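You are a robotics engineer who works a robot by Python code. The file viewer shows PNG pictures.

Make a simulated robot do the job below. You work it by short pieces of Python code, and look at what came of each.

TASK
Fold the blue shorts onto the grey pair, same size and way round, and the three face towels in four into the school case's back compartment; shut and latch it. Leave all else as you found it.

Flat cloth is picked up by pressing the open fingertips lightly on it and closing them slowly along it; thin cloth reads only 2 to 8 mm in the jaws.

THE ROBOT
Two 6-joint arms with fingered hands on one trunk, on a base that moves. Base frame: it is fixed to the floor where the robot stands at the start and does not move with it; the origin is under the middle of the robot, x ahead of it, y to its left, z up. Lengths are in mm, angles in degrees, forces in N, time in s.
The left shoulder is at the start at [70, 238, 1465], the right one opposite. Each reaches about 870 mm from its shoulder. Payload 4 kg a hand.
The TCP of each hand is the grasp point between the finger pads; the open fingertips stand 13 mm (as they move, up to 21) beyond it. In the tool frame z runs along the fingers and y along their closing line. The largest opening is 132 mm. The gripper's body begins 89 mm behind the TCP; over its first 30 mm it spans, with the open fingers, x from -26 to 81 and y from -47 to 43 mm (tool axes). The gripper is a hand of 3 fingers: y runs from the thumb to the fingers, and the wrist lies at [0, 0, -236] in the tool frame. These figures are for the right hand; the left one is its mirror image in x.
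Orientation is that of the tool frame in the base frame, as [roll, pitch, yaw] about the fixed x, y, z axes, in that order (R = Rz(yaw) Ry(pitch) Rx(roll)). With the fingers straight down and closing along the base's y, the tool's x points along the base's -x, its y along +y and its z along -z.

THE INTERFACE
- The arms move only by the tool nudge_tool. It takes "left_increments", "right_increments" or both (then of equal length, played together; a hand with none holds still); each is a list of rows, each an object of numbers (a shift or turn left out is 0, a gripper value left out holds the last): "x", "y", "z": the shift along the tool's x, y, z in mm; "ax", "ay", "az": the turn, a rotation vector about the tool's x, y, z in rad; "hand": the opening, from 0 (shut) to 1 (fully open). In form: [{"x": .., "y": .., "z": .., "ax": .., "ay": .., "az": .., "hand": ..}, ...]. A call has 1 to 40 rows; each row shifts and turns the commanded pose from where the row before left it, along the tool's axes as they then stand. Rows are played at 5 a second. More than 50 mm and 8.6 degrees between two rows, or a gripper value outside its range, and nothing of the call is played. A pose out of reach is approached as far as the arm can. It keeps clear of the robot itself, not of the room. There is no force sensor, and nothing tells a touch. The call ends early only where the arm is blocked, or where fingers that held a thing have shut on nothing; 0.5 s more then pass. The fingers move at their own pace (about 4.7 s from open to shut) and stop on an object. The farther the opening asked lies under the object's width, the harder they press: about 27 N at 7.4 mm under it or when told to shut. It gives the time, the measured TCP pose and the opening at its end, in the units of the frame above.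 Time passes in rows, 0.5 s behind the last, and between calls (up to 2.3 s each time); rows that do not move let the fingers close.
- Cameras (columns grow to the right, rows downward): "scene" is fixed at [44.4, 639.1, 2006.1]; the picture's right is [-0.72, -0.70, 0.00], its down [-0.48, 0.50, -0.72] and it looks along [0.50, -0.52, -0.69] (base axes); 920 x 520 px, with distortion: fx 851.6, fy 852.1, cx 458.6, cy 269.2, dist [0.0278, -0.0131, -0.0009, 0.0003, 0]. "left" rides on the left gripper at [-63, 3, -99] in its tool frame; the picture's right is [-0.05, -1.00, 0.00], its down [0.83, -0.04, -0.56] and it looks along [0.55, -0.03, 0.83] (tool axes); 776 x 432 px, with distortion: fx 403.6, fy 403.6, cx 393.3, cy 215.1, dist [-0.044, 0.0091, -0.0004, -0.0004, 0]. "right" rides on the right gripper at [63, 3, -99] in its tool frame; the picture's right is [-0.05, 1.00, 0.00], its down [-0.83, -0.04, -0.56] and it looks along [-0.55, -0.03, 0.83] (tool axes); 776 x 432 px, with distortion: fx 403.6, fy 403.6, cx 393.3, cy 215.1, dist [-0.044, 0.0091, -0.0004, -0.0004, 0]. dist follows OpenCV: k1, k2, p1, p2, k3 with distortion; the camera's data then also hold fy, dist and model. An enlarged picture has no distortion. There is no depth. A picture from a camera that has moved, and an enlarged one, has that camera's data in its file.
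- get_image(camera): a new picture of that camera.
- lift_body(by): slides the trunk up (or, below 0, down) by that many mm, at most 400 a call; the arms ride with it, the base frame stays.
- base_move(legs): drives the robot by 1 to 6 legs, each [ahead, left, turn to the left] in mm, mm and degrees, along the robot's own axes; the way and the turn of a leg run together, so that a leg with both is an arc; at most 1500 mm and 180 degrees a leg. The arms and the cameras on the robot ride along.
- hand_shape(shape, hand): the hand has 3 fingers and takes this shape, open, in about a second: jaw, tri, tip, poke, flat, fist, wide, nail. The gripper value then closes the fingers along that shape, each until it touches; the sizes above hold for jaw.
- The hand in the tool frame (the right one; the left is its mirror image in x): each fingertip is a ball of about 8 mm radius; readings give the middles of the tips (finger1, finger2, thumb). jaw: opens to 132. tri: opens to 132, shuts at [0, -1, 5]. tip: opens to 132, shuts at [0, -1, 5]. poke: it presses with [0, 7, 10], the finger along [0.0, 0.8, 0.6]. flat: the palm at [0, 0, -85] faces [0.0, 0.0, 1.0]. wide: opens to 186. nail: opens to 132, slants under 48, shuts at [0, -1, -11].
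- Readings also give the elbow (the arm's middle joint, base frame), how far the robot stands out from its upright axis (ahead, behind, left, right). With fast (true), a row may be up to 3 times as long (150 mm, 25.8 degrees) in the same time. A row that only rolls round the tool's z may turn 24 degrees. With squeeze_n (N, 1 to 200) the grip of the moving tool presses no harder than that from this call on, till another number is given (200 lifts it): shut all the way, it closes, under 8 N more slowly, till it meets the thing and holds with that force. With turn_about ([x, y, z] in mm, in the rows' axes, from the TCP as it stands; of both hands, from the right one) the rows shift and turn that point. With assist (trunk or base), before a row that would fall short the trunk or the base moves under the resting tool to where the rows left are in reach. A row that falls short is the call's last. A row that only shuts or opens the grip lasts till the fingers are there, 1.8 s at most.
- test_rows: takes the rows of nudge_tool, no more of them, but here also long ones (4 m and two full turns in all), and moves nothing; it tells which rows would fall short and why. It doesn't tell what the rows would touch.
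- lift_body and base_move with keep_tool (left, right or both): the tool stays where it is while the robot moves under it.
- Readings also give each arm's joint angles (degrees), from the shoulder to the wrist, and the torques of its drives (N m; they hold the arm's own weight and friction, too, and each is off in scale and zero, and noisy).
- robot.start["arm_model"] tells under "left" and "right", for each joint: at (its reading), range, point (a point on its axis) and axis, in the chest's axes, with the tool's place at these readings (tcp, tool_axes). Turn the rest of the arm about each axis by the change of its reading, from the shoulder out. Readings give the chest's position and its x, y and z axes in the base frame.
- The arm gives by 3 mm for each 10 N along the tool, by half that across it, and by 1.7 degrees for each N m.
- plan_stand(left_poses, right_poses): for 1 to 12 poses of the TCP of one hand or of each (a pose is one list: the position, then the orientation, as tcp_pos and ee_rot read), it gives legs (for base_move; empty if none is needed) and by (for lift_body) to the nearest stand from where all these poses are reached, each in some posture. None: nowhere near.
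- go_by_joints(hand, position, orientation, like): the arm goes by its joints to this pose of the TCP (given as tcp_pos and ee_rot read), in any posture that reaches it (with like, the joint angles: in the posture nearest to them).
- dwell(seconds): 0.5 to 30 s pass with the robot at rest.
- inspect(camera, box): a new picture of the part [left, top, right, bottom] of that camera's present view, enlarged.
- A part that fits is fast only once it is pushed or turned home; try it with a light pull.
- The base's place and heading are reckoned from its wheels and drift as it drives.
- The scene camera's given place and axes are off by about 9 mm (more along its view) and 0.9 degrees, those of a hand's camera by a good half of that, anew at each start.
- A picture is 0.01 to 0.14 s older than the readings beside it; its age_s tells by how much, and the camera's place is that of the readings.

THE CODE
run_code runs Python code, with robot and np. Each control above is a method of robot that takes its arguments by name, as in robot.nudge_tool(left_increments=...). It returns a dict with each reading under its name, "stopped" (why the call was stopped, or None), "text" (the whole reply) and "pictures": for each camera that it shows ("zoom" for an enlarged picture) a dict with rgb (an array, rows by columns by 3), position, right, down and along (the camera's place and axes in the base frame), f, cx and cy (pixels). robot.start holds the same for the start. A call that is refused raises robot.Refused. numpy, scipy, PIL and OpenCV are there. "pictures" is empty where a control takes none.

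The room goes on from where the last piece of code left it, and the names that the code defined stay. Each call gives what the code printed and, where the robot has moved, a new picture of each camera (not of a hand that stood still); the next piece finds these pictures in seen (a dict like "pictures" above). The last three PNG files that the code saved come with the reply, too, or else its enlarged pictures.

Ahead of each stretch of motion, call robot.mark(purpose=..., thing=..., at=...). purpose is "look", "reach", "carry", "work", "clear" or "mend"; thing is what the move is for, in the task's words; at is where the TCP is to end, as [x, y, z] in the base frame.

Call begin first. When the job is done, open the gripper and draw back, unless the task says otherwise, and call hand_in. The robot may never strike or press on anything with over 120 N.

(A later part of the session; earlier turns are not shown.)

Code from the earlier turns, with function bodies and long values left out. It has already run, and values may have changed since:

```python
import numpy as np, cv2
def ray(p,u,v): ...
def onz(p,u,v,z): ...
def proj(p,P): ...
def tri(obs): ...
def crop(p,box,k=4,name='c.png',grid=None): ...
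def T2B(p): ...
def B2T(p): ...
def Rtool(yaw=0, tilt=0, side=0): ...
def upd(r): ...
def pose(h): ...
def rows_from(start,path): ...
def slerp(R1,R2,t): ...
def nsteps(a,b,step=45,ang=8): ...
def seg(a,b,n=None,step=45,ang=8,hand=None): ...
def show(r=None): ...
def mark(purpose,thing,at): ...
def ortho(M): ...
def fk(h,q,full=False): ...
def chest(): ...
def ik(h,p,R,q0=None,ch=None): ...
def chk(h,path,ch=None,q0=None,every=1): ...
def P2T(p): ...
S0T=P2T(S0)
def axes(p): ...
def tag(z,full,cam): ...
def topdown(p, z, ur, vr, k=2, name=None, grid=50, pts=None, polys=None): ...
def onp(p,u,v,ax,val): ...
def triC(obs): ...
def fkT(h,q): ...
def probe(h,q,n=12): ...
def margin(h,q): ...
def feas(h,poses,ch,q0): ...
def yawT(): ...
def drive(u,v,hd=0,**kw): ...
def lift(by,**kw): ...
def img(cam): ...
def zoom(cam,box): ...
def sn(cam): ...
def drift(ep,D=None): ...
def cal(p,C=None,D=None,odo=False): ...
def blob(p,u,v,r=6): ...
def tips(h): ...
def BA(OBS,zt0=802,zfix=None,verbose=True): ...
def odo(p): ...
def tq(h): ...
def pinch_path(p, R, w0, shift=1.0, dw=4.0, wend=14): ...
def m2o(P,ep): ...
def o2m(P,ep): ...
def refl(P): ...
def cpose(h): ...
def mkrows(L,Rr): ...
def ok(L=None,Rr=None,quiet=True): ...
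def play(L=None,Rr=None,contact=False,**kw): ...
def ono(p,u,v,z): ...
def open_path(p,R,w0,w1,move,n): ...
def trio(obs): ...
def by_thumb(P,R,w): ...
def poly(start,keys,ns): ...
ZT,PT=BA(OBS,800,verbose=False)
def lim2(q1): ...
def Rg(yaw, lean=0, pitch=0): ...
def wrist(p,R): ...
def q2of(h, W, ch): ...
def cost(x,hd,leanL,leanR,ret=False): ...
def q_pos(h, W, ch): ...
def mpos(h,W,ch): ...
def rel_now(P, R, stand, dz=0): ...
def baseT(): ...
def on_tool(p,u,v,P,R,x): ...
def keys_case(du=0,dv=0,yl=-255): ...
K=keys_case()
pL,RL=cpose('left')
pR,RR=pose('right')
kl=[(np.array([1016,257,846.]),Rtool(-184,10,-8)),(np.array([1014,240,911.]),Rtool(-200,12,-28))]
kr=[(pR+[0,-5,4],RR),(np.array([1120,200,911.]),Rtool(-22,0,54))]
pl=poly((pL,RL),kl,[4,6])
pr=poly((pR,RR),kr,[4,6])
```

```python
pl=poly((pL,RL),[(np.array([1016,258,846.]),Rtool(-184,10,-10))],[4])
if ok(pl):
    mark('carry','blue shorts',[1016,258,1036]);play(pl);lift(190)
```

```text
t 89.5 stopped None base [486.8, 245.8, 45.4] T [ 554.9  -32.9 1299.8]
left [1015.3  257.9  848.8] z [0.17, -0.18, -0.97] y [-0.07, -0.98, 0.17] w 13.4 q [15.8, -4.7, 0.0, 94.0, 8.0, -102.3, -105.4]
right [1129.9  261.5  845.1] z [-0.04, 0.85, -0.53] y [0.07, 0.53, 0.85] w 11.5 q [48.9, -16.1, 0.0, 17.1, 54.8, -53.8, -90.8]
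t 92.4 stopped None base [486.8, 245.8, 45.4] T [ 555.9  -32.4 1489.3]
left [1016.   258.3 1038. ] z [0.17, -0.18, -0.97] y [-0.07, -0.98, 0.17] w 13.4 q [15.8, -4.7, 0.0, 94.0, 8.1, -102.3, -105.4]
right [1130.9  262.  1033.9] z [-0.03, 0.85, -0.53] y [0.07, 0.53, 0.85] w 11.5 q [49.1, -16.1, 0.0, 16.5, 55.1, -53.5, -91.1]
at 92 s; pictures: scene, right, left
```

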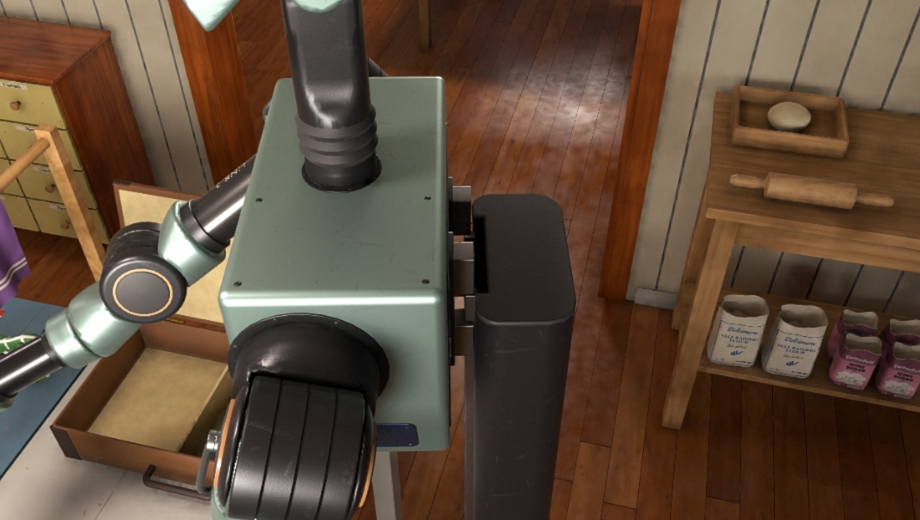

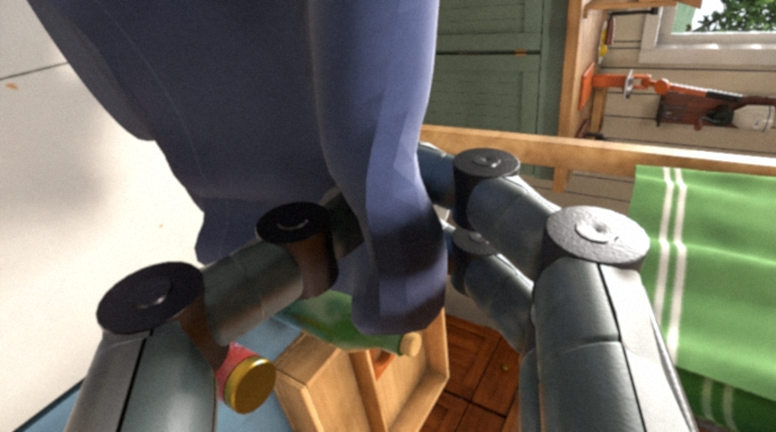

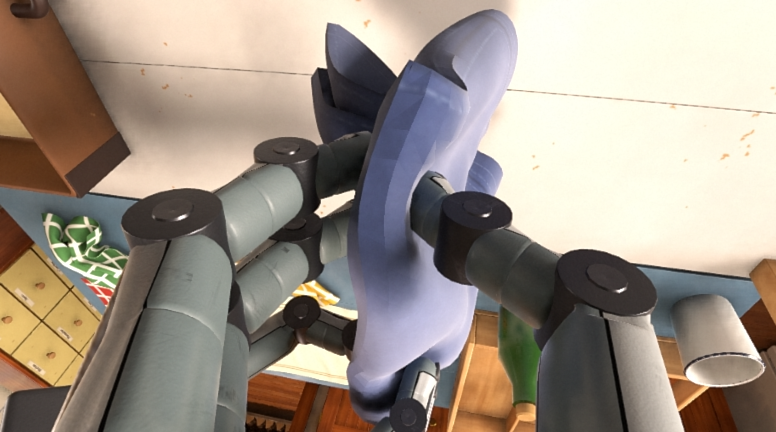

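```python
mark('carry','blue shorts',[830,0,1038]);drive(303,-157,0)
pL,RL=pose('left');pR,RR=pose('right')
K=keys_case(yl=-248)
def pair_path(c0,a0,c1,a1,RL0,RL1,RR0,RR1,d,n,zb=None):
    L=[];Rr=[]
    for i in range(1,n+1):
        t=i/n;s=t*t*(3-2*t)*.5+.5*t;c=c0+(c1-c0)*s;a=np.radians(a0+(a1-a0)*s)
        if zb is not None: c[2]=c0[2]+(c1[2]-c0[2])*min(1,t/zb)
        e=np.array([np.cos(a),np.sin(a),0])*d/2
        L.append((c-e,slerp(RL0,RL1,s)));Rr.append((c+e,slerp(RR0,RR1,s)))
    return L,Rr
d=np.linalg.norm(pR-pL);a0=np.degrees(np.arctan2(*(pR-pL)[[1,0]]));print(d,a0)
pl,pr=pair_path((pL+pR)/2,a0,np.array([950,-222,1085.]),-90,RL,K[0][0][1],RR,K[0][1][1],d,14,zb=.4)
chk('left',pl,every=3);chk('right',pr,every=3);ok(pl,pr,False)
```

```text
t 95.1 stopped None base [337.8, 15.0, 30.0] T [ 305.2 -156.9 1489.4]
left [ 826.5    2.2 1039.1] z [0.12, -0.22, -0.97] y [-0.33, -0.93, 0.17] w 12.9 q [15.9, -4.7, 0.0, 93.9, 8.1, -102.3, -105.4]
right [ 937.8  -24.6 1035.4] z [0.19, 0.83, -0.53] y [0.21, 0.49, 0.85] w 11.5 q [48.8, -16.1, 0.0, 17.3, 54.7, -53.9, -90.7]
baseT [ 301.7 -156.9    0. ]
114.54034223800784 -13.559620478319818
0 [ 830.3   -3.7 1045.8] [  16.6   -5.1   93.6    8.5 -101.9 -106.9] err 0.0
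3 [ 850.1  -31.8 1071.4] [  18.3   -7.2   94.4   10.8 -100.1 -113.9] err 0.0
6 [ 880.7  -71.6 1085. ] [  21.    -9.3   90.1   14.8  -94.  -124. ] err 0.0
9 [ 915.4 -116.7 1085. ] [  25.2  -10.9   80.3   20.   -85.  -135.7] err 0.0
12 [ 943.8 -155.8 1085. ] [  30.4  -12.    69.2   25.1  -77.4 -146. ] err 0.0
13 [ 950.  -164.7 1085. ] [  31.8  -12.3   66.3   26.4  -75.6 -148.4] err 0.0
0 [ 939.9  -36.9 1045.8] [ 42.2 -16.   32.   47.5 -58.1 -79.9] err 0.0
3 [ 947.1  -92.6 1071.4] [ 32.  -15.4  58.5  32.4 -66.8 -53.5] err 0.0
6 [ 951.5 -161.6 1085. ] [ 28.6 -13.9  72.   19.1 -74.4 -29.8] err 0.0
9 [ 951.8 -225.3 1085. ] [ 29.3 -12.   76.2   8.1 -81.5 -10.4] err 0.0
12 [ 950.4 -270.1 1085. ] [ 31.9 -10.5  75.1   1.1 -87.4   2.9] err 0.0
13 [ 950.  -279.3 1085. ] [ 32.7 -10.1  74.4  -0.3 -88.7   5.6] err 0.0
["right hand would fall short: row 2, 3, 4, 5, 6, 7 (row 2: the arm would meet the robot's body; short by 17.0 mm and 4.0 degrees; another posture of the arm reaches the last pose; with assist the robot looks for a place from which the rows are in reach)"]
at 96 s; pictures: scene, right, left
```

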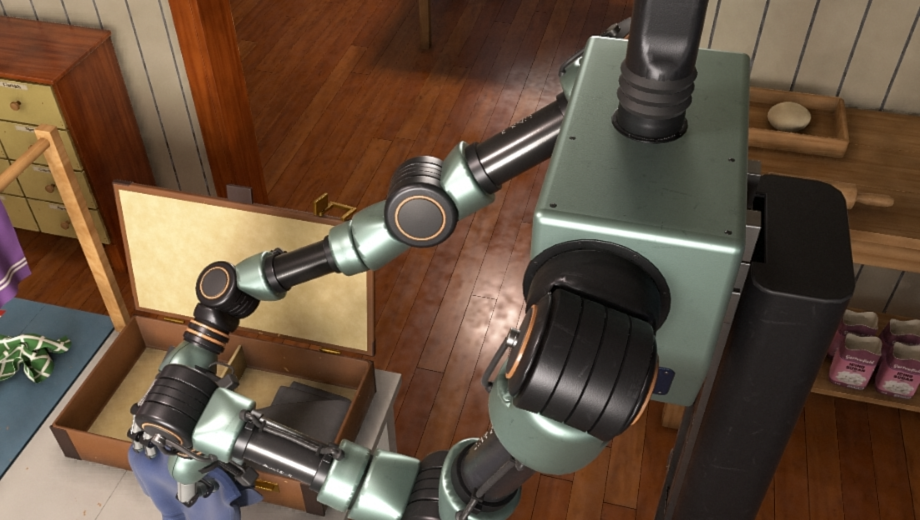

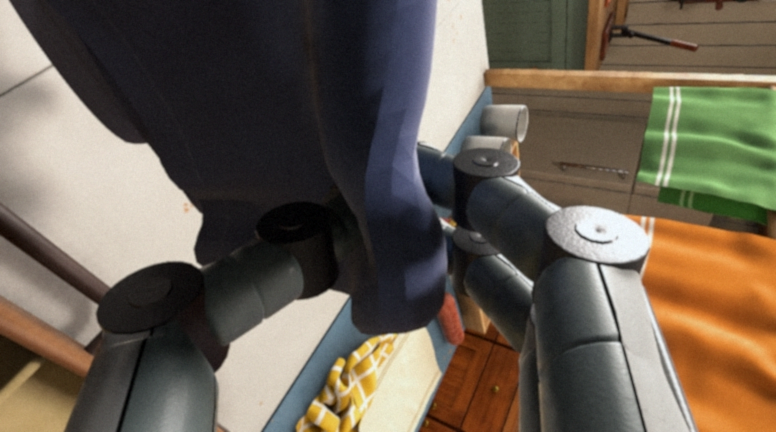

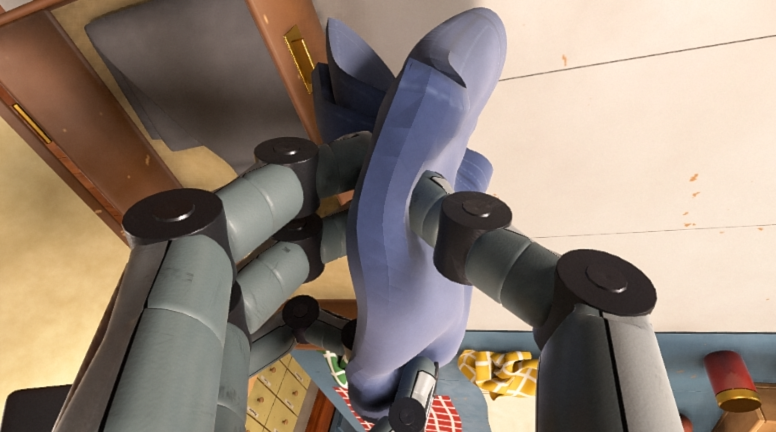

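```python
L15=sn('left')
obs=[('A',blob(L15,565,59,7)),('E',blob(L15,694,178,6)),('D',blob(L15,695,195,4)),('B',blob(L15,690,225,5))]
for n,(p,u,v) in obs: print(n,ono(p,u,v,799.7),PT[n])
print('gw',ono(L15,242,178,818),'gh',ono(L15,172,152,814),PT['gh'],'fold corner',ono(L15,85,27,814))
def pair_path(c0,a0,c1,a1,RL0,RL1,RR0,RR1,d,n,zb=None,eR=lambda s:s,eL=lambda s:s):
    L=[];Rr=[]
    for i in range(1,n+1):
        t=i/n;s=t*t*(3-2*t)*.5+.5*t;c=c0+(c1-c0)*s;a=np.radians(a0+(a1-a0)*s)
        if zb is not None: c[2]=c0[2]+(c1[2]-c0[2])*min(1,t/zb)
        e=np.array([np.cos(a),np.sin(a),0])*d/2
        L.append((c-e,slerp(RL0,RL1,eL(s))));Rr.append((c+e,slerp(RR0,RR1,eR(s))))
    return L,Rr
pl,pr=pair_path((pL+pR)/2,a0,np.array([950,-224,1085.]),-90,RL,K[0][0][1],RR,K[0][1][1],d,18,zb=.45,eR=lambda s:s**1.9*.75+.25*s*s)
chk('right',pr,every=3)
if ok(pl,pr):
    mark('carry','blue shorts',pl[-1][0]);play(pl,pr)
```

```text
A [897.1  76.9 799.7] [899.4  80.1 799.8]
E [1029.3  187.7  799.7] [1033.2   11.6  799.8]
D [1049.7  192.3  799.7] [1077.     2.5  799.6]
B [1090.1  193.1  799.7] [1120.7  -16.1  799.6]
gw [ 959.  -255.7  818. ] gh [ 915.9 -326.9  814. ] [ 918.2 -323.9  814.3] fold corner [ 778.7 -322.6  814. ]
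0 [ 939.4  -33.9 1043.1] [ 46.8 -15.4  22.5  52.8 -56.5 -87.8] err 0.0
3 [ 945.1  -74.2 1060.8] [ 39.4 -12.8  40.7  47.8 -64.7 -77.7] err 0.0
6 [ 949.8 -126.1 1078.5] [ 33.7  -9.8  56.5  42.7 -70.6 -63.7] err 0.0
9 [ 951.9 -180.4 1085. ] [ 29.4  -7.7  69.1  33.9 -74.2 -44.8] err 0.0
12 [ 951.7 -228.9 1085. ] [ 27.9  -7.7  76.5  20.1 -78.9 -23. ] err 0.0
15 [ 950.6 -265.5 1085. ] [ 30.2  -9.2  76.9   6.2 -85.3  -3.6] err 0.0
17 [ 950.  -281.3 1085. ] [ 32.7  -9.9  74.5  -0.  -88.7   5.6] err 0.0
t 102.2 stopped None base [337.9, 15.2, 30.0] T [ 306.9 -157.3 1489.3]
left [ 950.6 -168.1 1084.6] z [0.31, -0.61, -0.73] y [-0.88, -0.47, 0.02] w 12.0 q [31.2, -12.8, 0.0, 67.5, 25.9, -76.1, -148.4]
right [ 949.5 -281.2 1085.6] z [0.31, 0.17, -0.94] y [0.95, -0.06, 0.3] w 11.2 q [32.0, -10.0, 0.0, 76.2, 0.0, -89.7, 5.9]
at 102 s; pictures: scene, right, left
```

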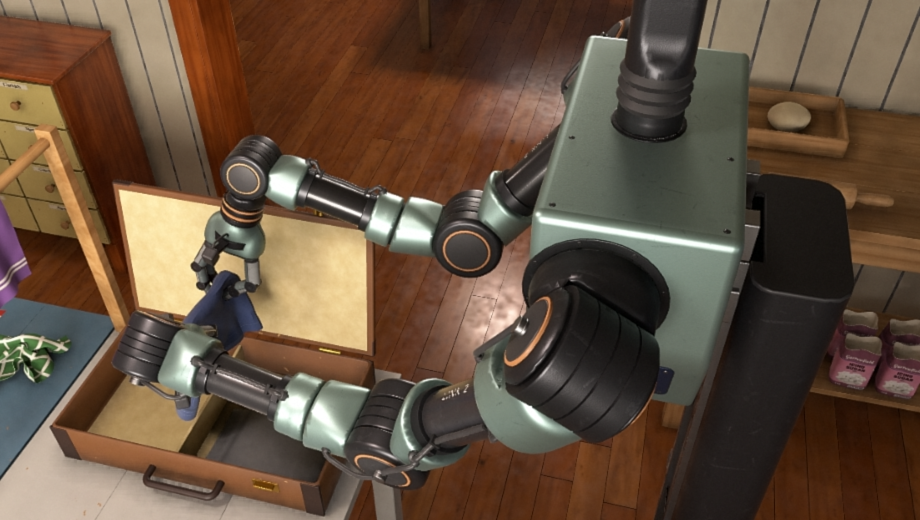

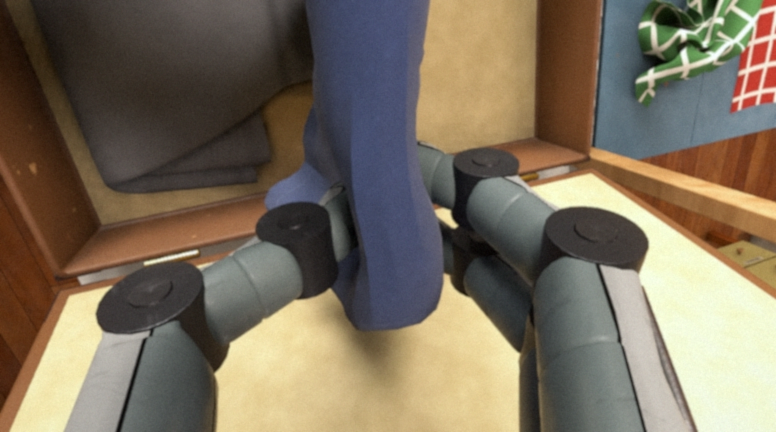

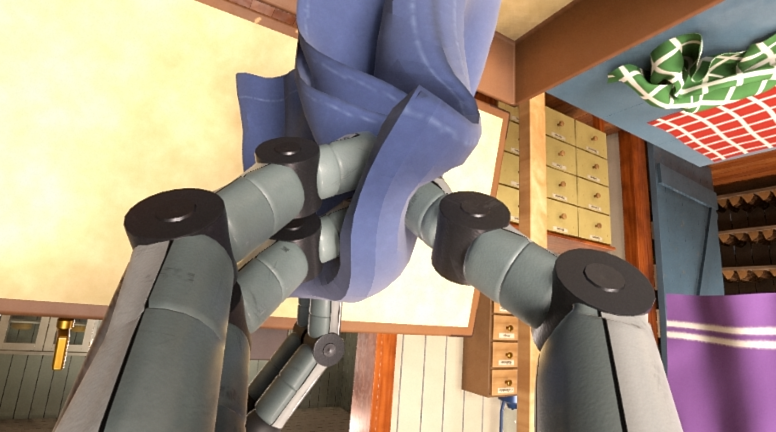

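```python
R16=sn('right');L16=sn('left')
ZS=zoom('scene',[120,255,330,440])
for uu in (940,955,970,985): print(uu,onp(S0T,190,419,0,uu),onp(S0T,262,329,0,uu-60))
print('right cam: leg corner',[ono(R16,266,200,z) for z in (970,990,1010)])
print('grey',[ono(R16,*uv,815) for uv in [(113,190),(255,181),(270,160),(35,0)]],'floor corner',ono(R16,101,226,808),ono(R16,537,137,808))
```

```text
940 [ 940.  -107.2  988.7] [ 880.  -251.  1049.3]
955 [ 955.  -123.8  962.3] [ 895.  -273.6 1021.6]
970 [ 970.  -140.3  935.9] [ 910.  -296.2  994. ]
985 [ 985.  -156.9  909.6] [ 925.  -318.8  966.3]
right cam: leg corner [array([ 911.9, -310.8,  970. ]), array([ 913.2, -304.1,  990. ]), array([ 914.5, -297.4, 1010. ])]
grey [array([ 780.9, -326.1,  815. ]), array([ 896.4, -342.5,  815. ]), array([ 913.9, -325.8,  815. ]), array([ 779.4, -179.7,  815. ])] floor corner [ 757.6 -357.6  808. ] [1202.2 -356.   808. ]
at 103 s; pictures: 190_zoom.png
```

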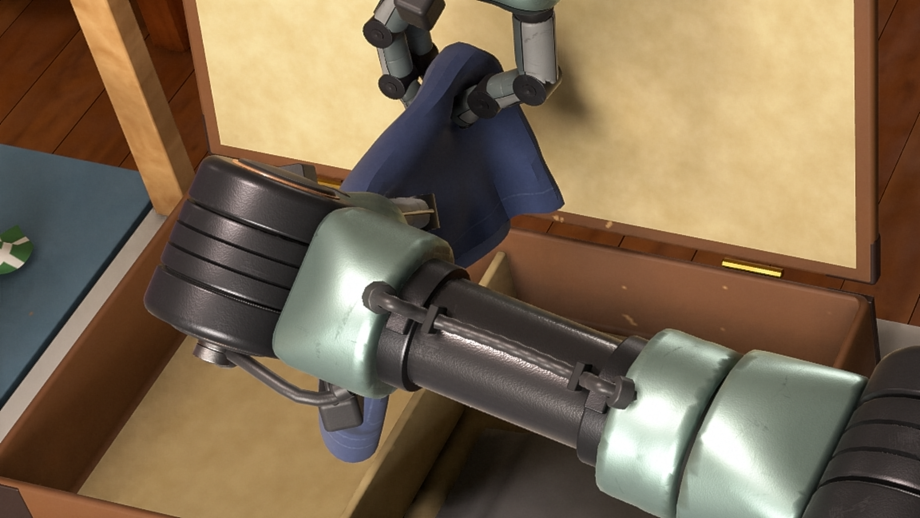

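```python
mark('carry','blue shorts',[895,-166,945]);lift(-26)
kl=[(np.array([938,-166,1030.]),Rtool(-248,16,-40)),(np.array([934,-165,982.]),Rtool(-247,15,-40)),(np.array([895,-165,944.]),Rtool(-246,13,-39))]
kr=[(np.array([940,-279,1020.]),Rtool(-90,16,10)),(np.array([937,-278,972.]),Rtool(-90,15,10)),(np.array([902,-278,936.]),Rtool(-90,13,10))]
ns=[3,4,5];pl=poly(pose('left'),kl,ns);pr=poly(pose('right'),kr,ns)
if ok(pl,pr): play(pl,pr);ZS=zoom('scene',[140,300,380,500])
```

```text
t 103.5 stopped None base [337.9, 15.2, 30.0] T [ 306.5 -157.2 1463.2]
left [ 950.4 -168.2 1058.8] z [0.31, -0.61, -0.73] y [-0.88, -0.47, 0.02] w 12.0 q [31.2, -12.8, 0.0, 67.6, 25.9, -76.1, -148.5]
right [ 949.  -281.5 1060.2] z [0.31, 0.17, -0.94] y [0.95, -0.06, 0.3] w 11.2 q [32.0, -10.0, 0.0, 76.4, 0.0, -89.9, 5.9]
t 106.5 stopped None base [337.9, 15.2, 30.0] T [ 305.7 -157.3 1463.2]
left [ 894.1 -165.8  944.3] z [0.23, -0.61, -0.76] y [-0.89, -0.45, 0.1] w 11.2 q [24.7, -11.4, 0.0, 58.1, 28.7, -68.0, -155.2]
right [ 902.8 -278.9  935.9] z [0.23, 0.17, -0.96] y [0.97, -0.04, 0.23] w 11.2 q [24.5, -9.3, 0.0, 66.2, 0.5, -76.9, 3.7]
at 107 s; pictures: scene, right, left, 194_zoom.png
```

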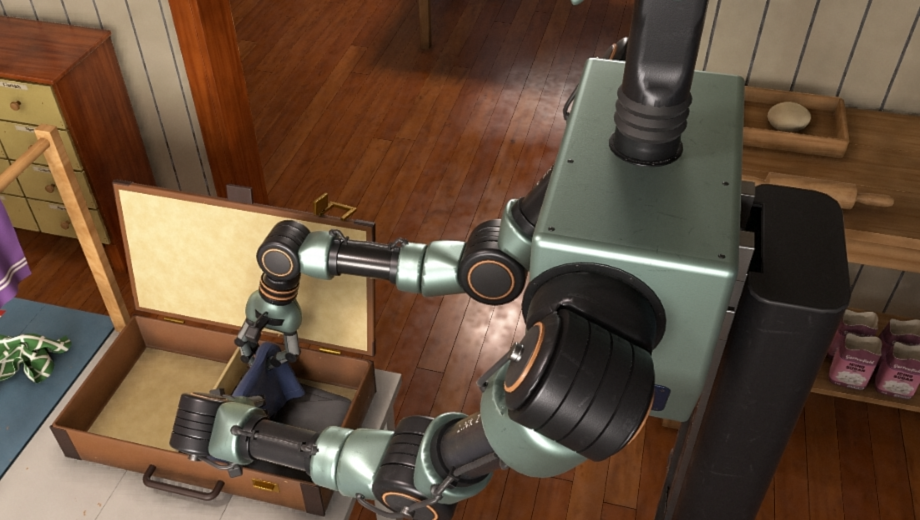

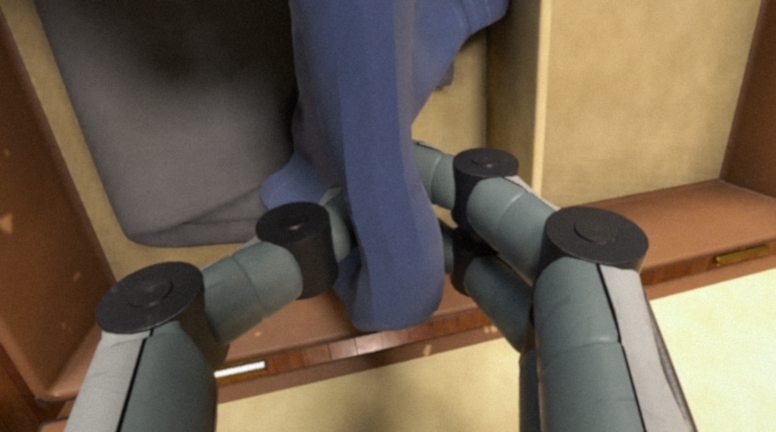

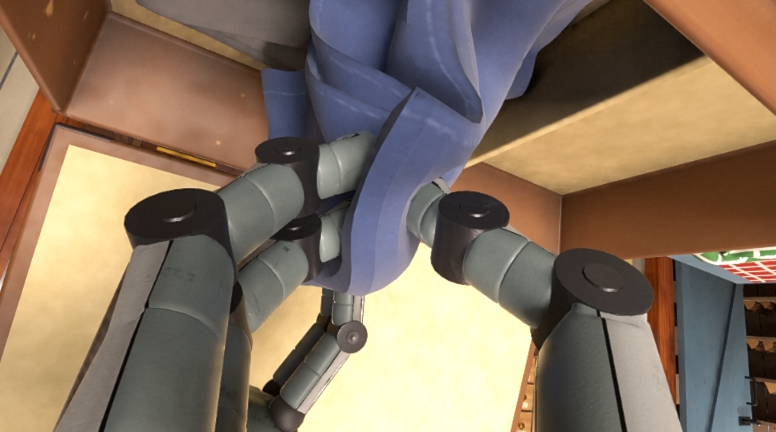

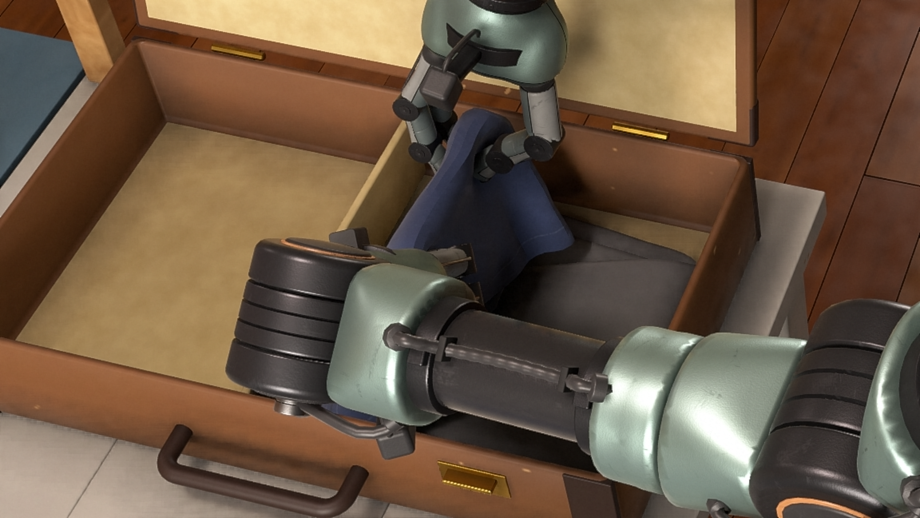

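```python
R17=sn('right');print('waist outer',[ono(R17,508,10,z) for z in (820,835,850)],'leg corner',[ono(R17,262,195,z) for z in (830,845)])
kl=[(np.array([903,-164,926.]),Rtool(-246,18,-38))]
kr=[(np.array([912,-279,922.]),Rtool(-66,24,8))]
ns=[5];pl=poly(pose('left'),kl,ns);pr=poly(pose('right'),kr,ns)
if ok(pl,pr): mark('carry','blue shorts',kl[0][0]);play(pl,pr);ZS=zoom('scene',[190,330,350,470])
```

```text
waist outer [array([1003.3, -224.7,  820. ]), array([ 995.5, -225.2,  835. ]), array([ 987.7, -225.8,  850. ])] leg corner [array([ 857.2, -304.6,  830. ]), array([ 859.3, -299.6,  845. ])]
["right hand would fall short: row 4, 5 (row 4: the arm would meet the robot's body; short by 3.0 mm and 5.0 degrees; no clear posture reaches the last pose from here; it does with the base 71.0 mm ahead and 71.0 to the left; it does with the tool turned by [-3.0, 14.0, 4.0] degrees about the base axes; with assist the robot looks for a place from which the rows are in reach)"]
at 107 s; pictures: scene
```

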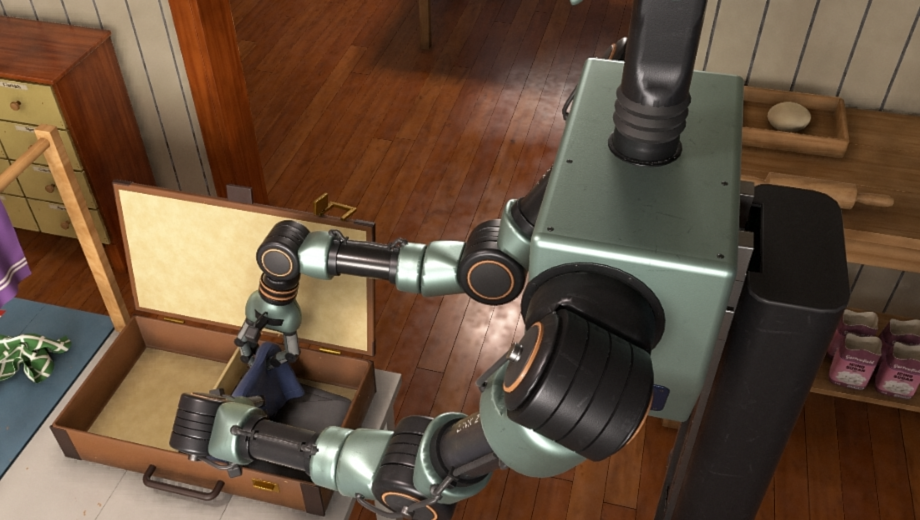

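```python
kl=[(np.array([900,-164,926.]),Rtool(-246,13,-37))]
kr=[(np.array([908,-280,921.]),Rtool(-68,13,9))]
ns=[4];pl=poly(pose('left'),kl,ns);pr=poly(pose('right'),kr,ns)
if ok(pl,pr): mark('carry','blue shorts',kl[0][0]);play(pl,pr);ZS=zoom('scene',[190,330,350,470])
```

```text
t 108.2 stopped None base [337.9, 15.2, 30.0] T [ 306.5 -157.3 1463.2]
left [ 900.5 -164.5  925.4] z [0.23, -0.59, -0.78] y [-0.89, -0.45, 0.08] w 9.8 q [27.1, -11.3, 0.0, 51.7, 27.8, -64.2, -156.9]
right [ 908.  -279.8  920.7] z [0.22, 0.16, -0.96] y [0.91, 0.34, 0.26] w 11.2 q [26.7, -9.0, 0.0, 60.5, 0.3, -74.2, -18.0]
at 108 s; pictures: scene, right, left, 200_zoom.png
```

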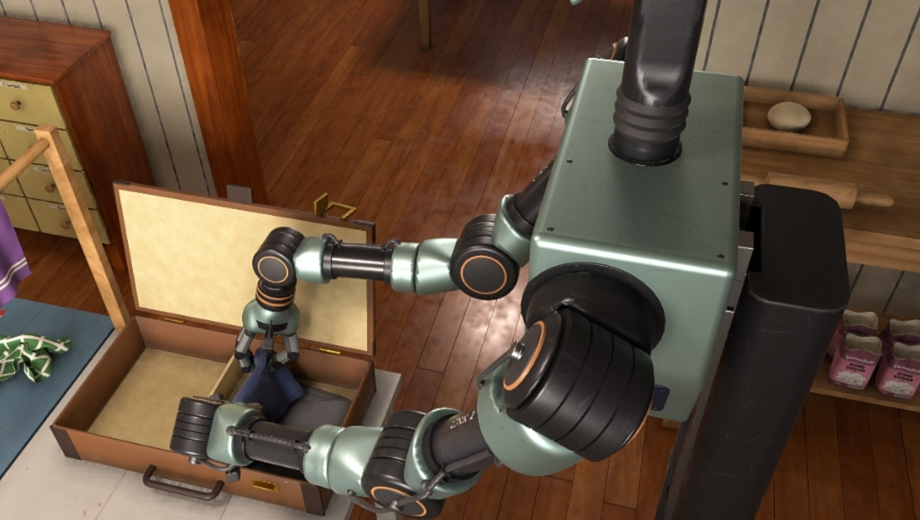

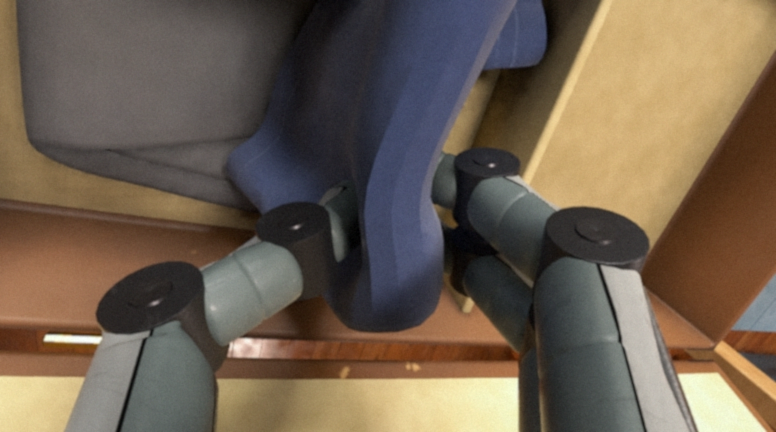

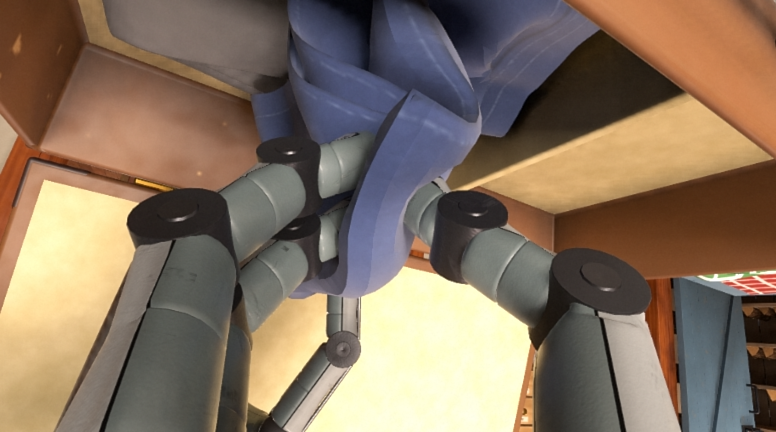

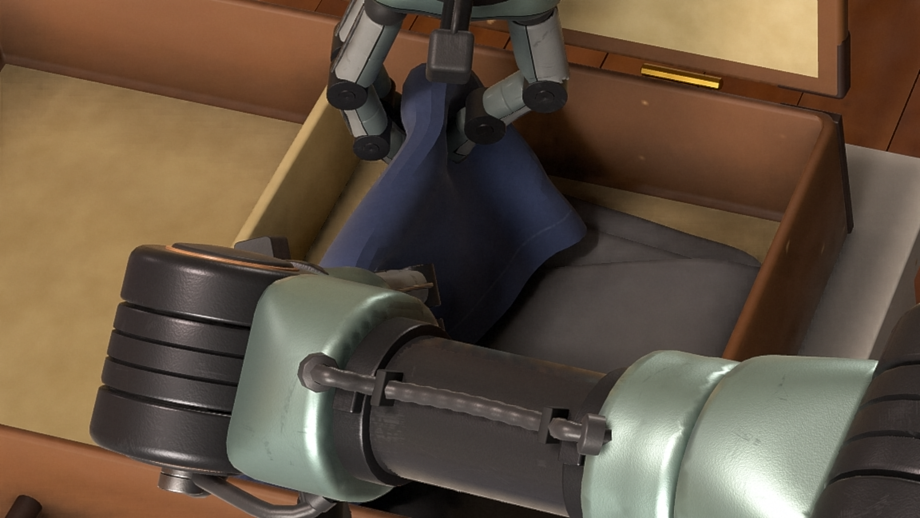

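```python
kl=[(np.array([890,-164,908.]),Rtool(-246,12,-37)),(np.array([850,-164,888.]),Rtool(-246,9,-37)),(np.array([818,-165,866.]),Rtool(-244,6,-37))]
kr=[(np.array([898,-280,902.]),Rtool(-68,12,9)),(np.array([858,-280,882.]),Rtool(-72,9,10)),(np.array([826,-280,860.]),Rtool(-80,6,10))]
ns=[2,4,4];pl=poly(pose('left'),kl,ns);pr=poly(pose('right'),kr,ns)
chk('left',pl,every=9);chk('right',pr,every=9)
if ok(pl,pr): mark('carry','blue shorts',kl[-1][0]);play(pl,pr);ZS=zoom('scene',[190,350,370,500])
```

```text
0 [ 895.3 -164.2  916.7] [  27.8  -11.1   48.9   28.5  -62.9 -158. ] err 0.0
9 [ 818. -165.  866.] [  19.1  -11.2   52.8   28.4  -66.  -159.4] err 0.0
0 [ 903.  -279.9  911.4] [ 26.8  -8.8  58.4   0.3 -72.5 -18. ] err 0.0
9 [ 826. -280.  860.] [ 17.2  -8.7  63.6   1.4 -74.5  -7.7] err 0.0
t 110.7 stopped None base [337.9, 15.2, 30.0] T [ 305.  -157.5 1463.2]
left [ 820.6 -162.6  867.6] z [0.11, -0.59, -0.8] y [-0.9, -0.41, 0.18] w 9.8 q [18.5, -11.2, 0.0, 54.4, 28.1, -66.2, -159.4]
right [ 826.7 -279.3  860.7] z [0.11, 0.17, -0.98] y [0.98, 0.15, 0.14] w 11.2 q [16.6, -8.9, 0.0, 64.7, 1.2, -74.5, -7.7]
at 111 s; pictures: scene, right, left, 204_zoom.png
```

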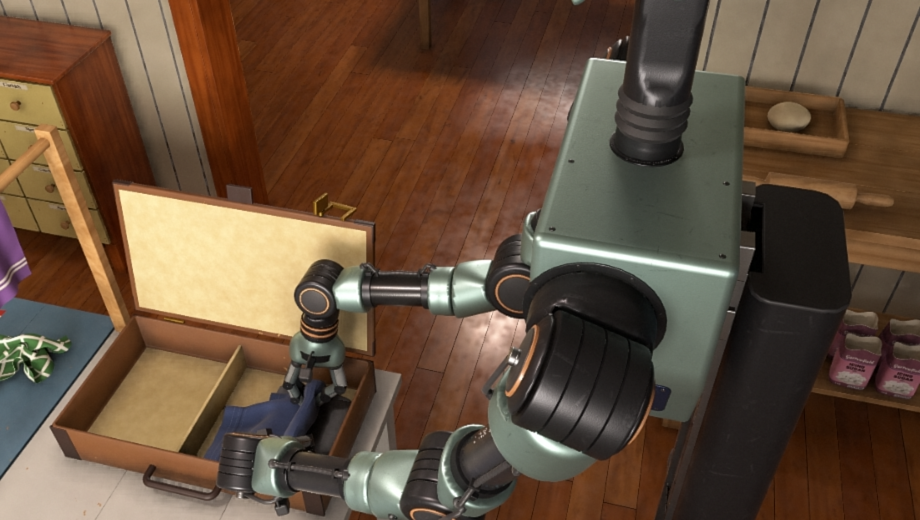

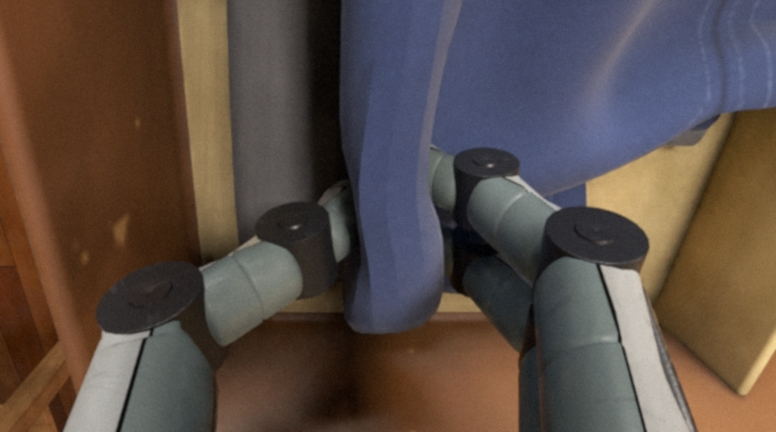

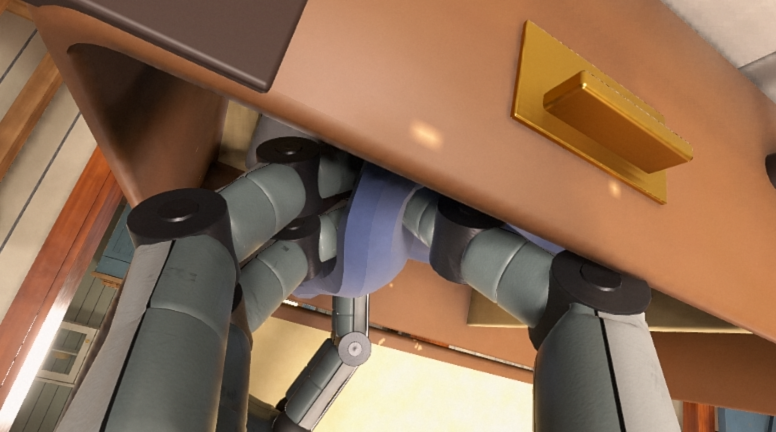

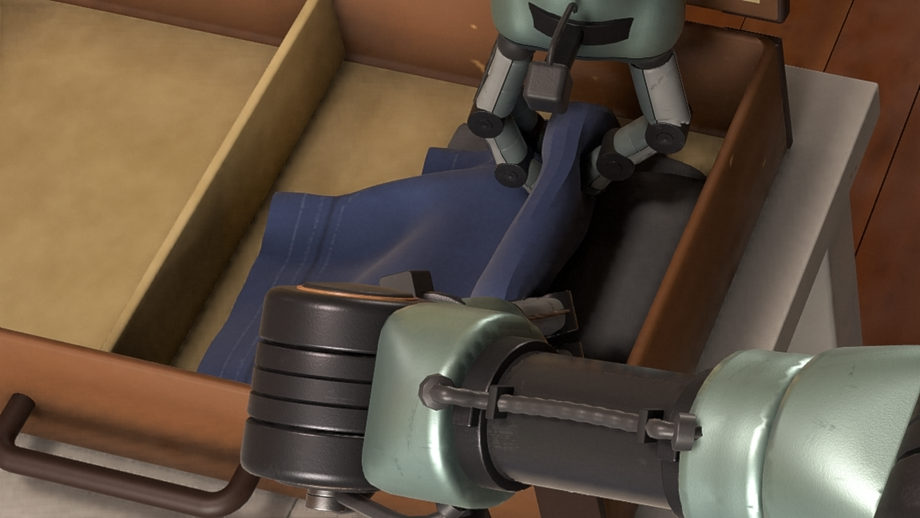

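```python
print('waist',onp(ZS,273,193,2,826),onp(ZS,197,370,2,826),'hem',onp(ZS,428,148,2,822))
pL,RL=pose('left');pR,RR=pose('right')
kl=[(pL+[-1,-4,6],RL,34/132),(pL+[-2,-5,12],RL,34/132),(pL+[-10,0,45],RL,34/132),(np.array([850,-120,985.]),Rtool(-244,8,-30),34/132)]
kr=[(pR+[-4,0,2],RR,34/132),(pR+[-4,0,8],RR,34/132),(pR+[-14,0,45],RR,34/132),(np.array([850,-262,975.]),Rtool(-88,8,14),34/132)]
ns=[4,2,3,3];pl=poly(pose('left'),kl,ns);pr=poly(pose('right'),kr,ns)
if ok(pl,pr): mark('clear','blue shorts',kl[-1][0]);play(pl,pr);ZS=zoom('scene',[190,350,370,500])
```

```text
waist [ 985.9 -250.   826. ] [ 973.9 -144.3  826. ] hem [ 924.1 -299.   822. ]
["left hand would fall short: row 5, 6, 7, 8, 9 (row 5: the arm would meet the robot's body; short by 3.0 mm and 0.0 degrees; no clear posture reaches the last pose from here; it does with the base -71.0 mm ahead and -71.0 to the left; it does with the tool turned by [-8.0, -12.0, 2.0] degrees about the base axes; with assist the robot looks for a place from which the rows are in reach)", "right hand would fall short: row 8, 9, 10, 11, 12 (row 8: the arm would meet the robot's body; short by 7.0 mm and 0.0 degrees; no clear posture reaches the last pose from here; it does with the base 71.0 mm ahead and 71.0 to the left; it does with the tool turned by [-8.0, 12.0, 3.0] degrees about the base axes; with assist the robot looks for a place from which the rows are in reach)"]
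at 111 s; pictures: scene
```

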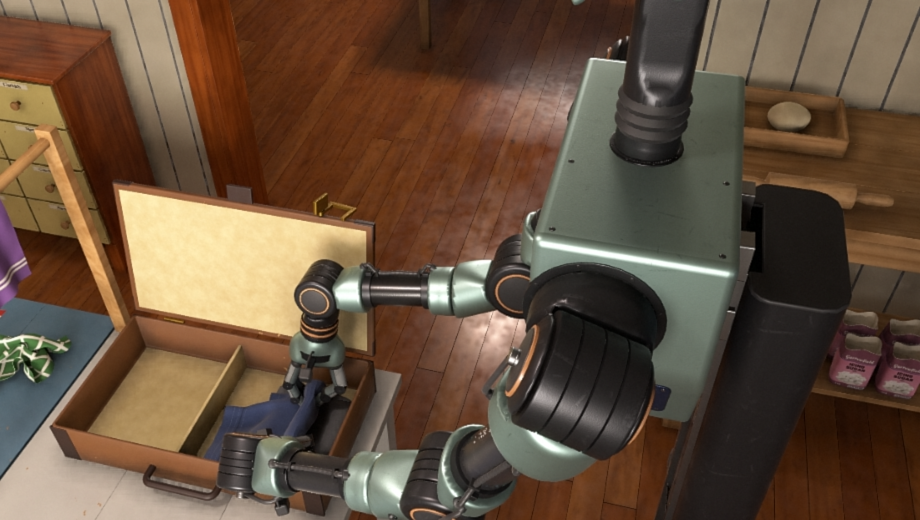

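```python
RL2=Rtool(-252,3,-38)
kl=[(pL+[0,1,9],RL2,32/132),(pL+[0,4,15],RL2,32/132),(pL+[-6,24,48],Rtool(-250,3,-38),32/132),(np.array([835,-60,985.]),Rtool(-244,5,-24),32/132)]
kr=[(pR+[-3,0,2],Rtool(-80,4,11),34/132),(pR+[-4,-1,8],Rtool(-80,3,12),34/132),(pR+[-12,-4,45],Rtool(-84,3,13),34/132),(np.array([860,-285,975.]),Rtool(-88,4,12),34/132)]
ns=[4,2,3,4];pl=poly(pose('left'),kl,ns);pr=poly(pose('right'),kr,ns)
if ok(pl,pr): mark('clear','blue shorts',kl[-1][0]);play(pl,pr);ZS=zoom('scene',[190,350,370,500])
```

```text
['stopped in row 1 (left hand): the arm was blocked; the commanded pose is now the measured one']
t 113.0 stopped stopped in row 1 (left hand): the arm was blocked; the commanded pose is now the measured one base [337.9, 15.3, 30.0] T [ 305.2 -157.8 1463.2]
left [ 827.7 -153.2  872. ] z [0.13, -0.56, -0.82] y [-0.91, -0.4, 0.14] w 31.9 q [18.5, -11.2, 0.0, 56.3, 25.2, -67.1, -159.3]
right [ 826.8 -279.5  860.9] z [0.11, 0.17, -0.98] y [0.98, 0.15, 0.14] w 34.7 q [16.7, -8.9, 0.0, 64.7, 1.3, -74.6, -7.8]
at 113 s; pictures: scene, right, left, 210_zoom.png
```

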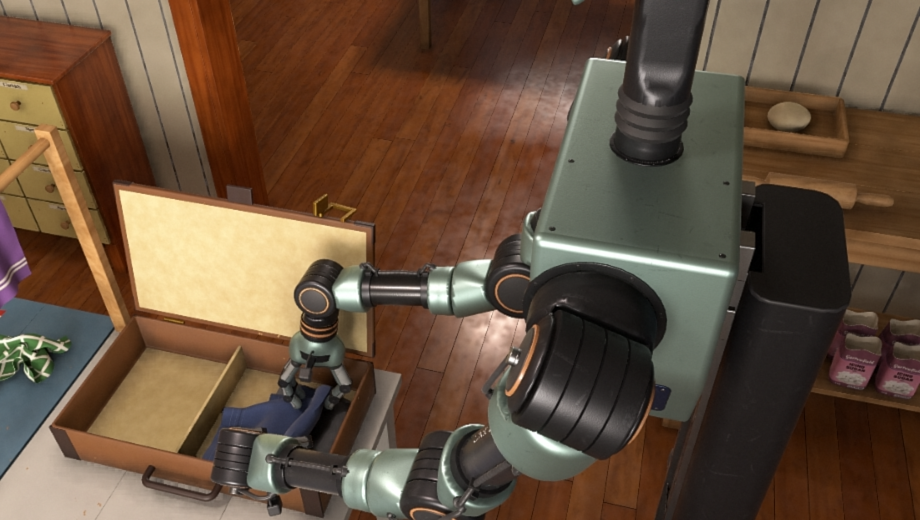

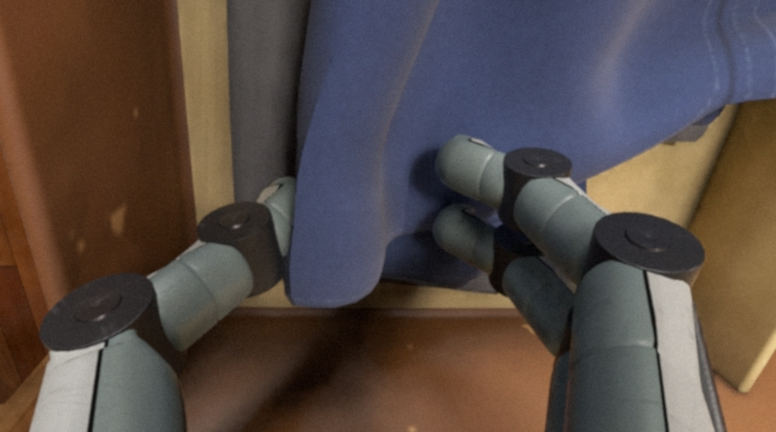

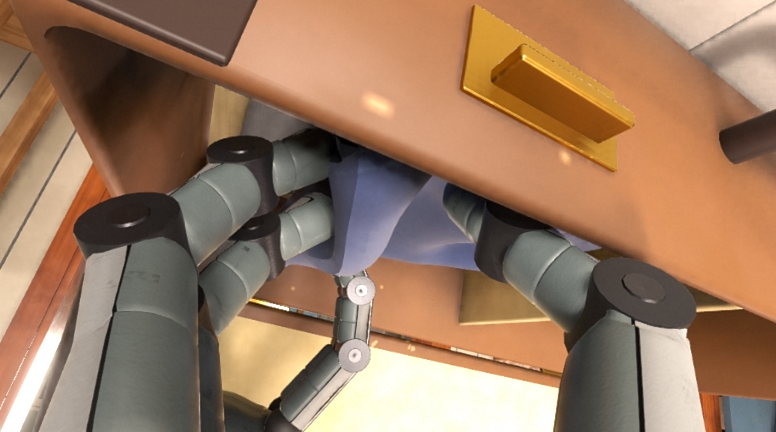

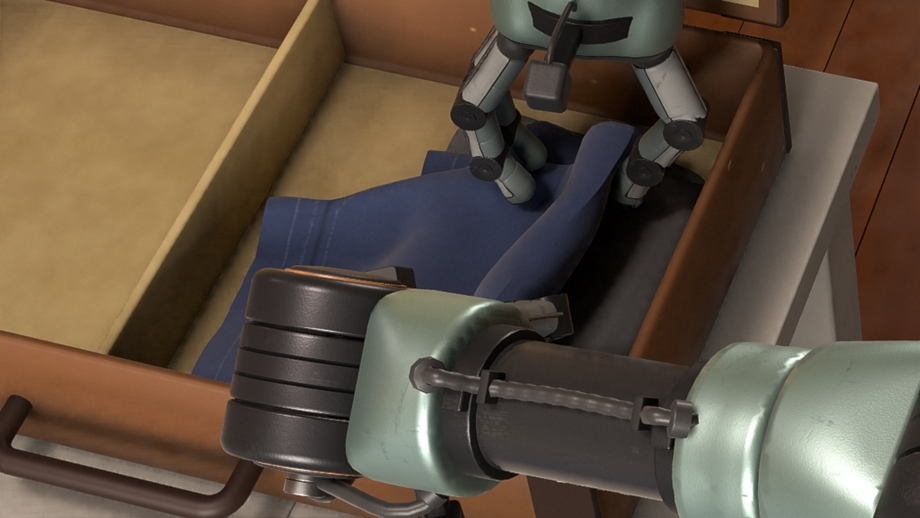

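```python
print(tq('left'),tq('right'))
pL,RL=pose('left');pR,RR=pose('right')
kl=[(pL+[4,3,14],RL),(pL+[4,22,45],RL),(np.array([835,-50,985.]),Rtool(-244,5,-24))]
kr=[(pR+[3,0,14],Rtool(-80,5,11)),(pR+[0,-4,45],Rtool(-84,3,13)),(np.array([865,-285,975.]),Rtool(-88,4,12))]
ns=[3,3,4];pl=poly(pose('left'),kl,ns);pr=poly(pose('right'),kr,ns)
if ok(pl,pr): mark('clear','blue shorts',kl[-1][0]);play(pl,pr);ZS=zoom('scene',[190,350,370,500])
```

```text
[  6.2 -11.    0.2   3.1  -0.1   0.2   0.1] [10.3 -3.3 -0.4  6.2  0.   0.   0.1]
t 115.7 stopped None base [337.9, 15.2, 30.0] T [ 306.  -156.6 1463.2]
left [833.2 -50.3 983.4] z [0.08, -0.41, -0.91] y [-0.89, -0.44, 0.12] w 31.9 q [17.2, -5.0, 0.0, 84.0, 19.6, -95.1, -148.3]
right [ 865.  -284.3  974.6] z [0.07, 0.21, -0.98] y [1.0, 0.02, 0.08] w 34.7 q [24.2, -8.1, 0.0, 74.8, 4.5, -94.3, 1.9]
at 116 s; pictures: scene, right, left, 214_zoom.png
```

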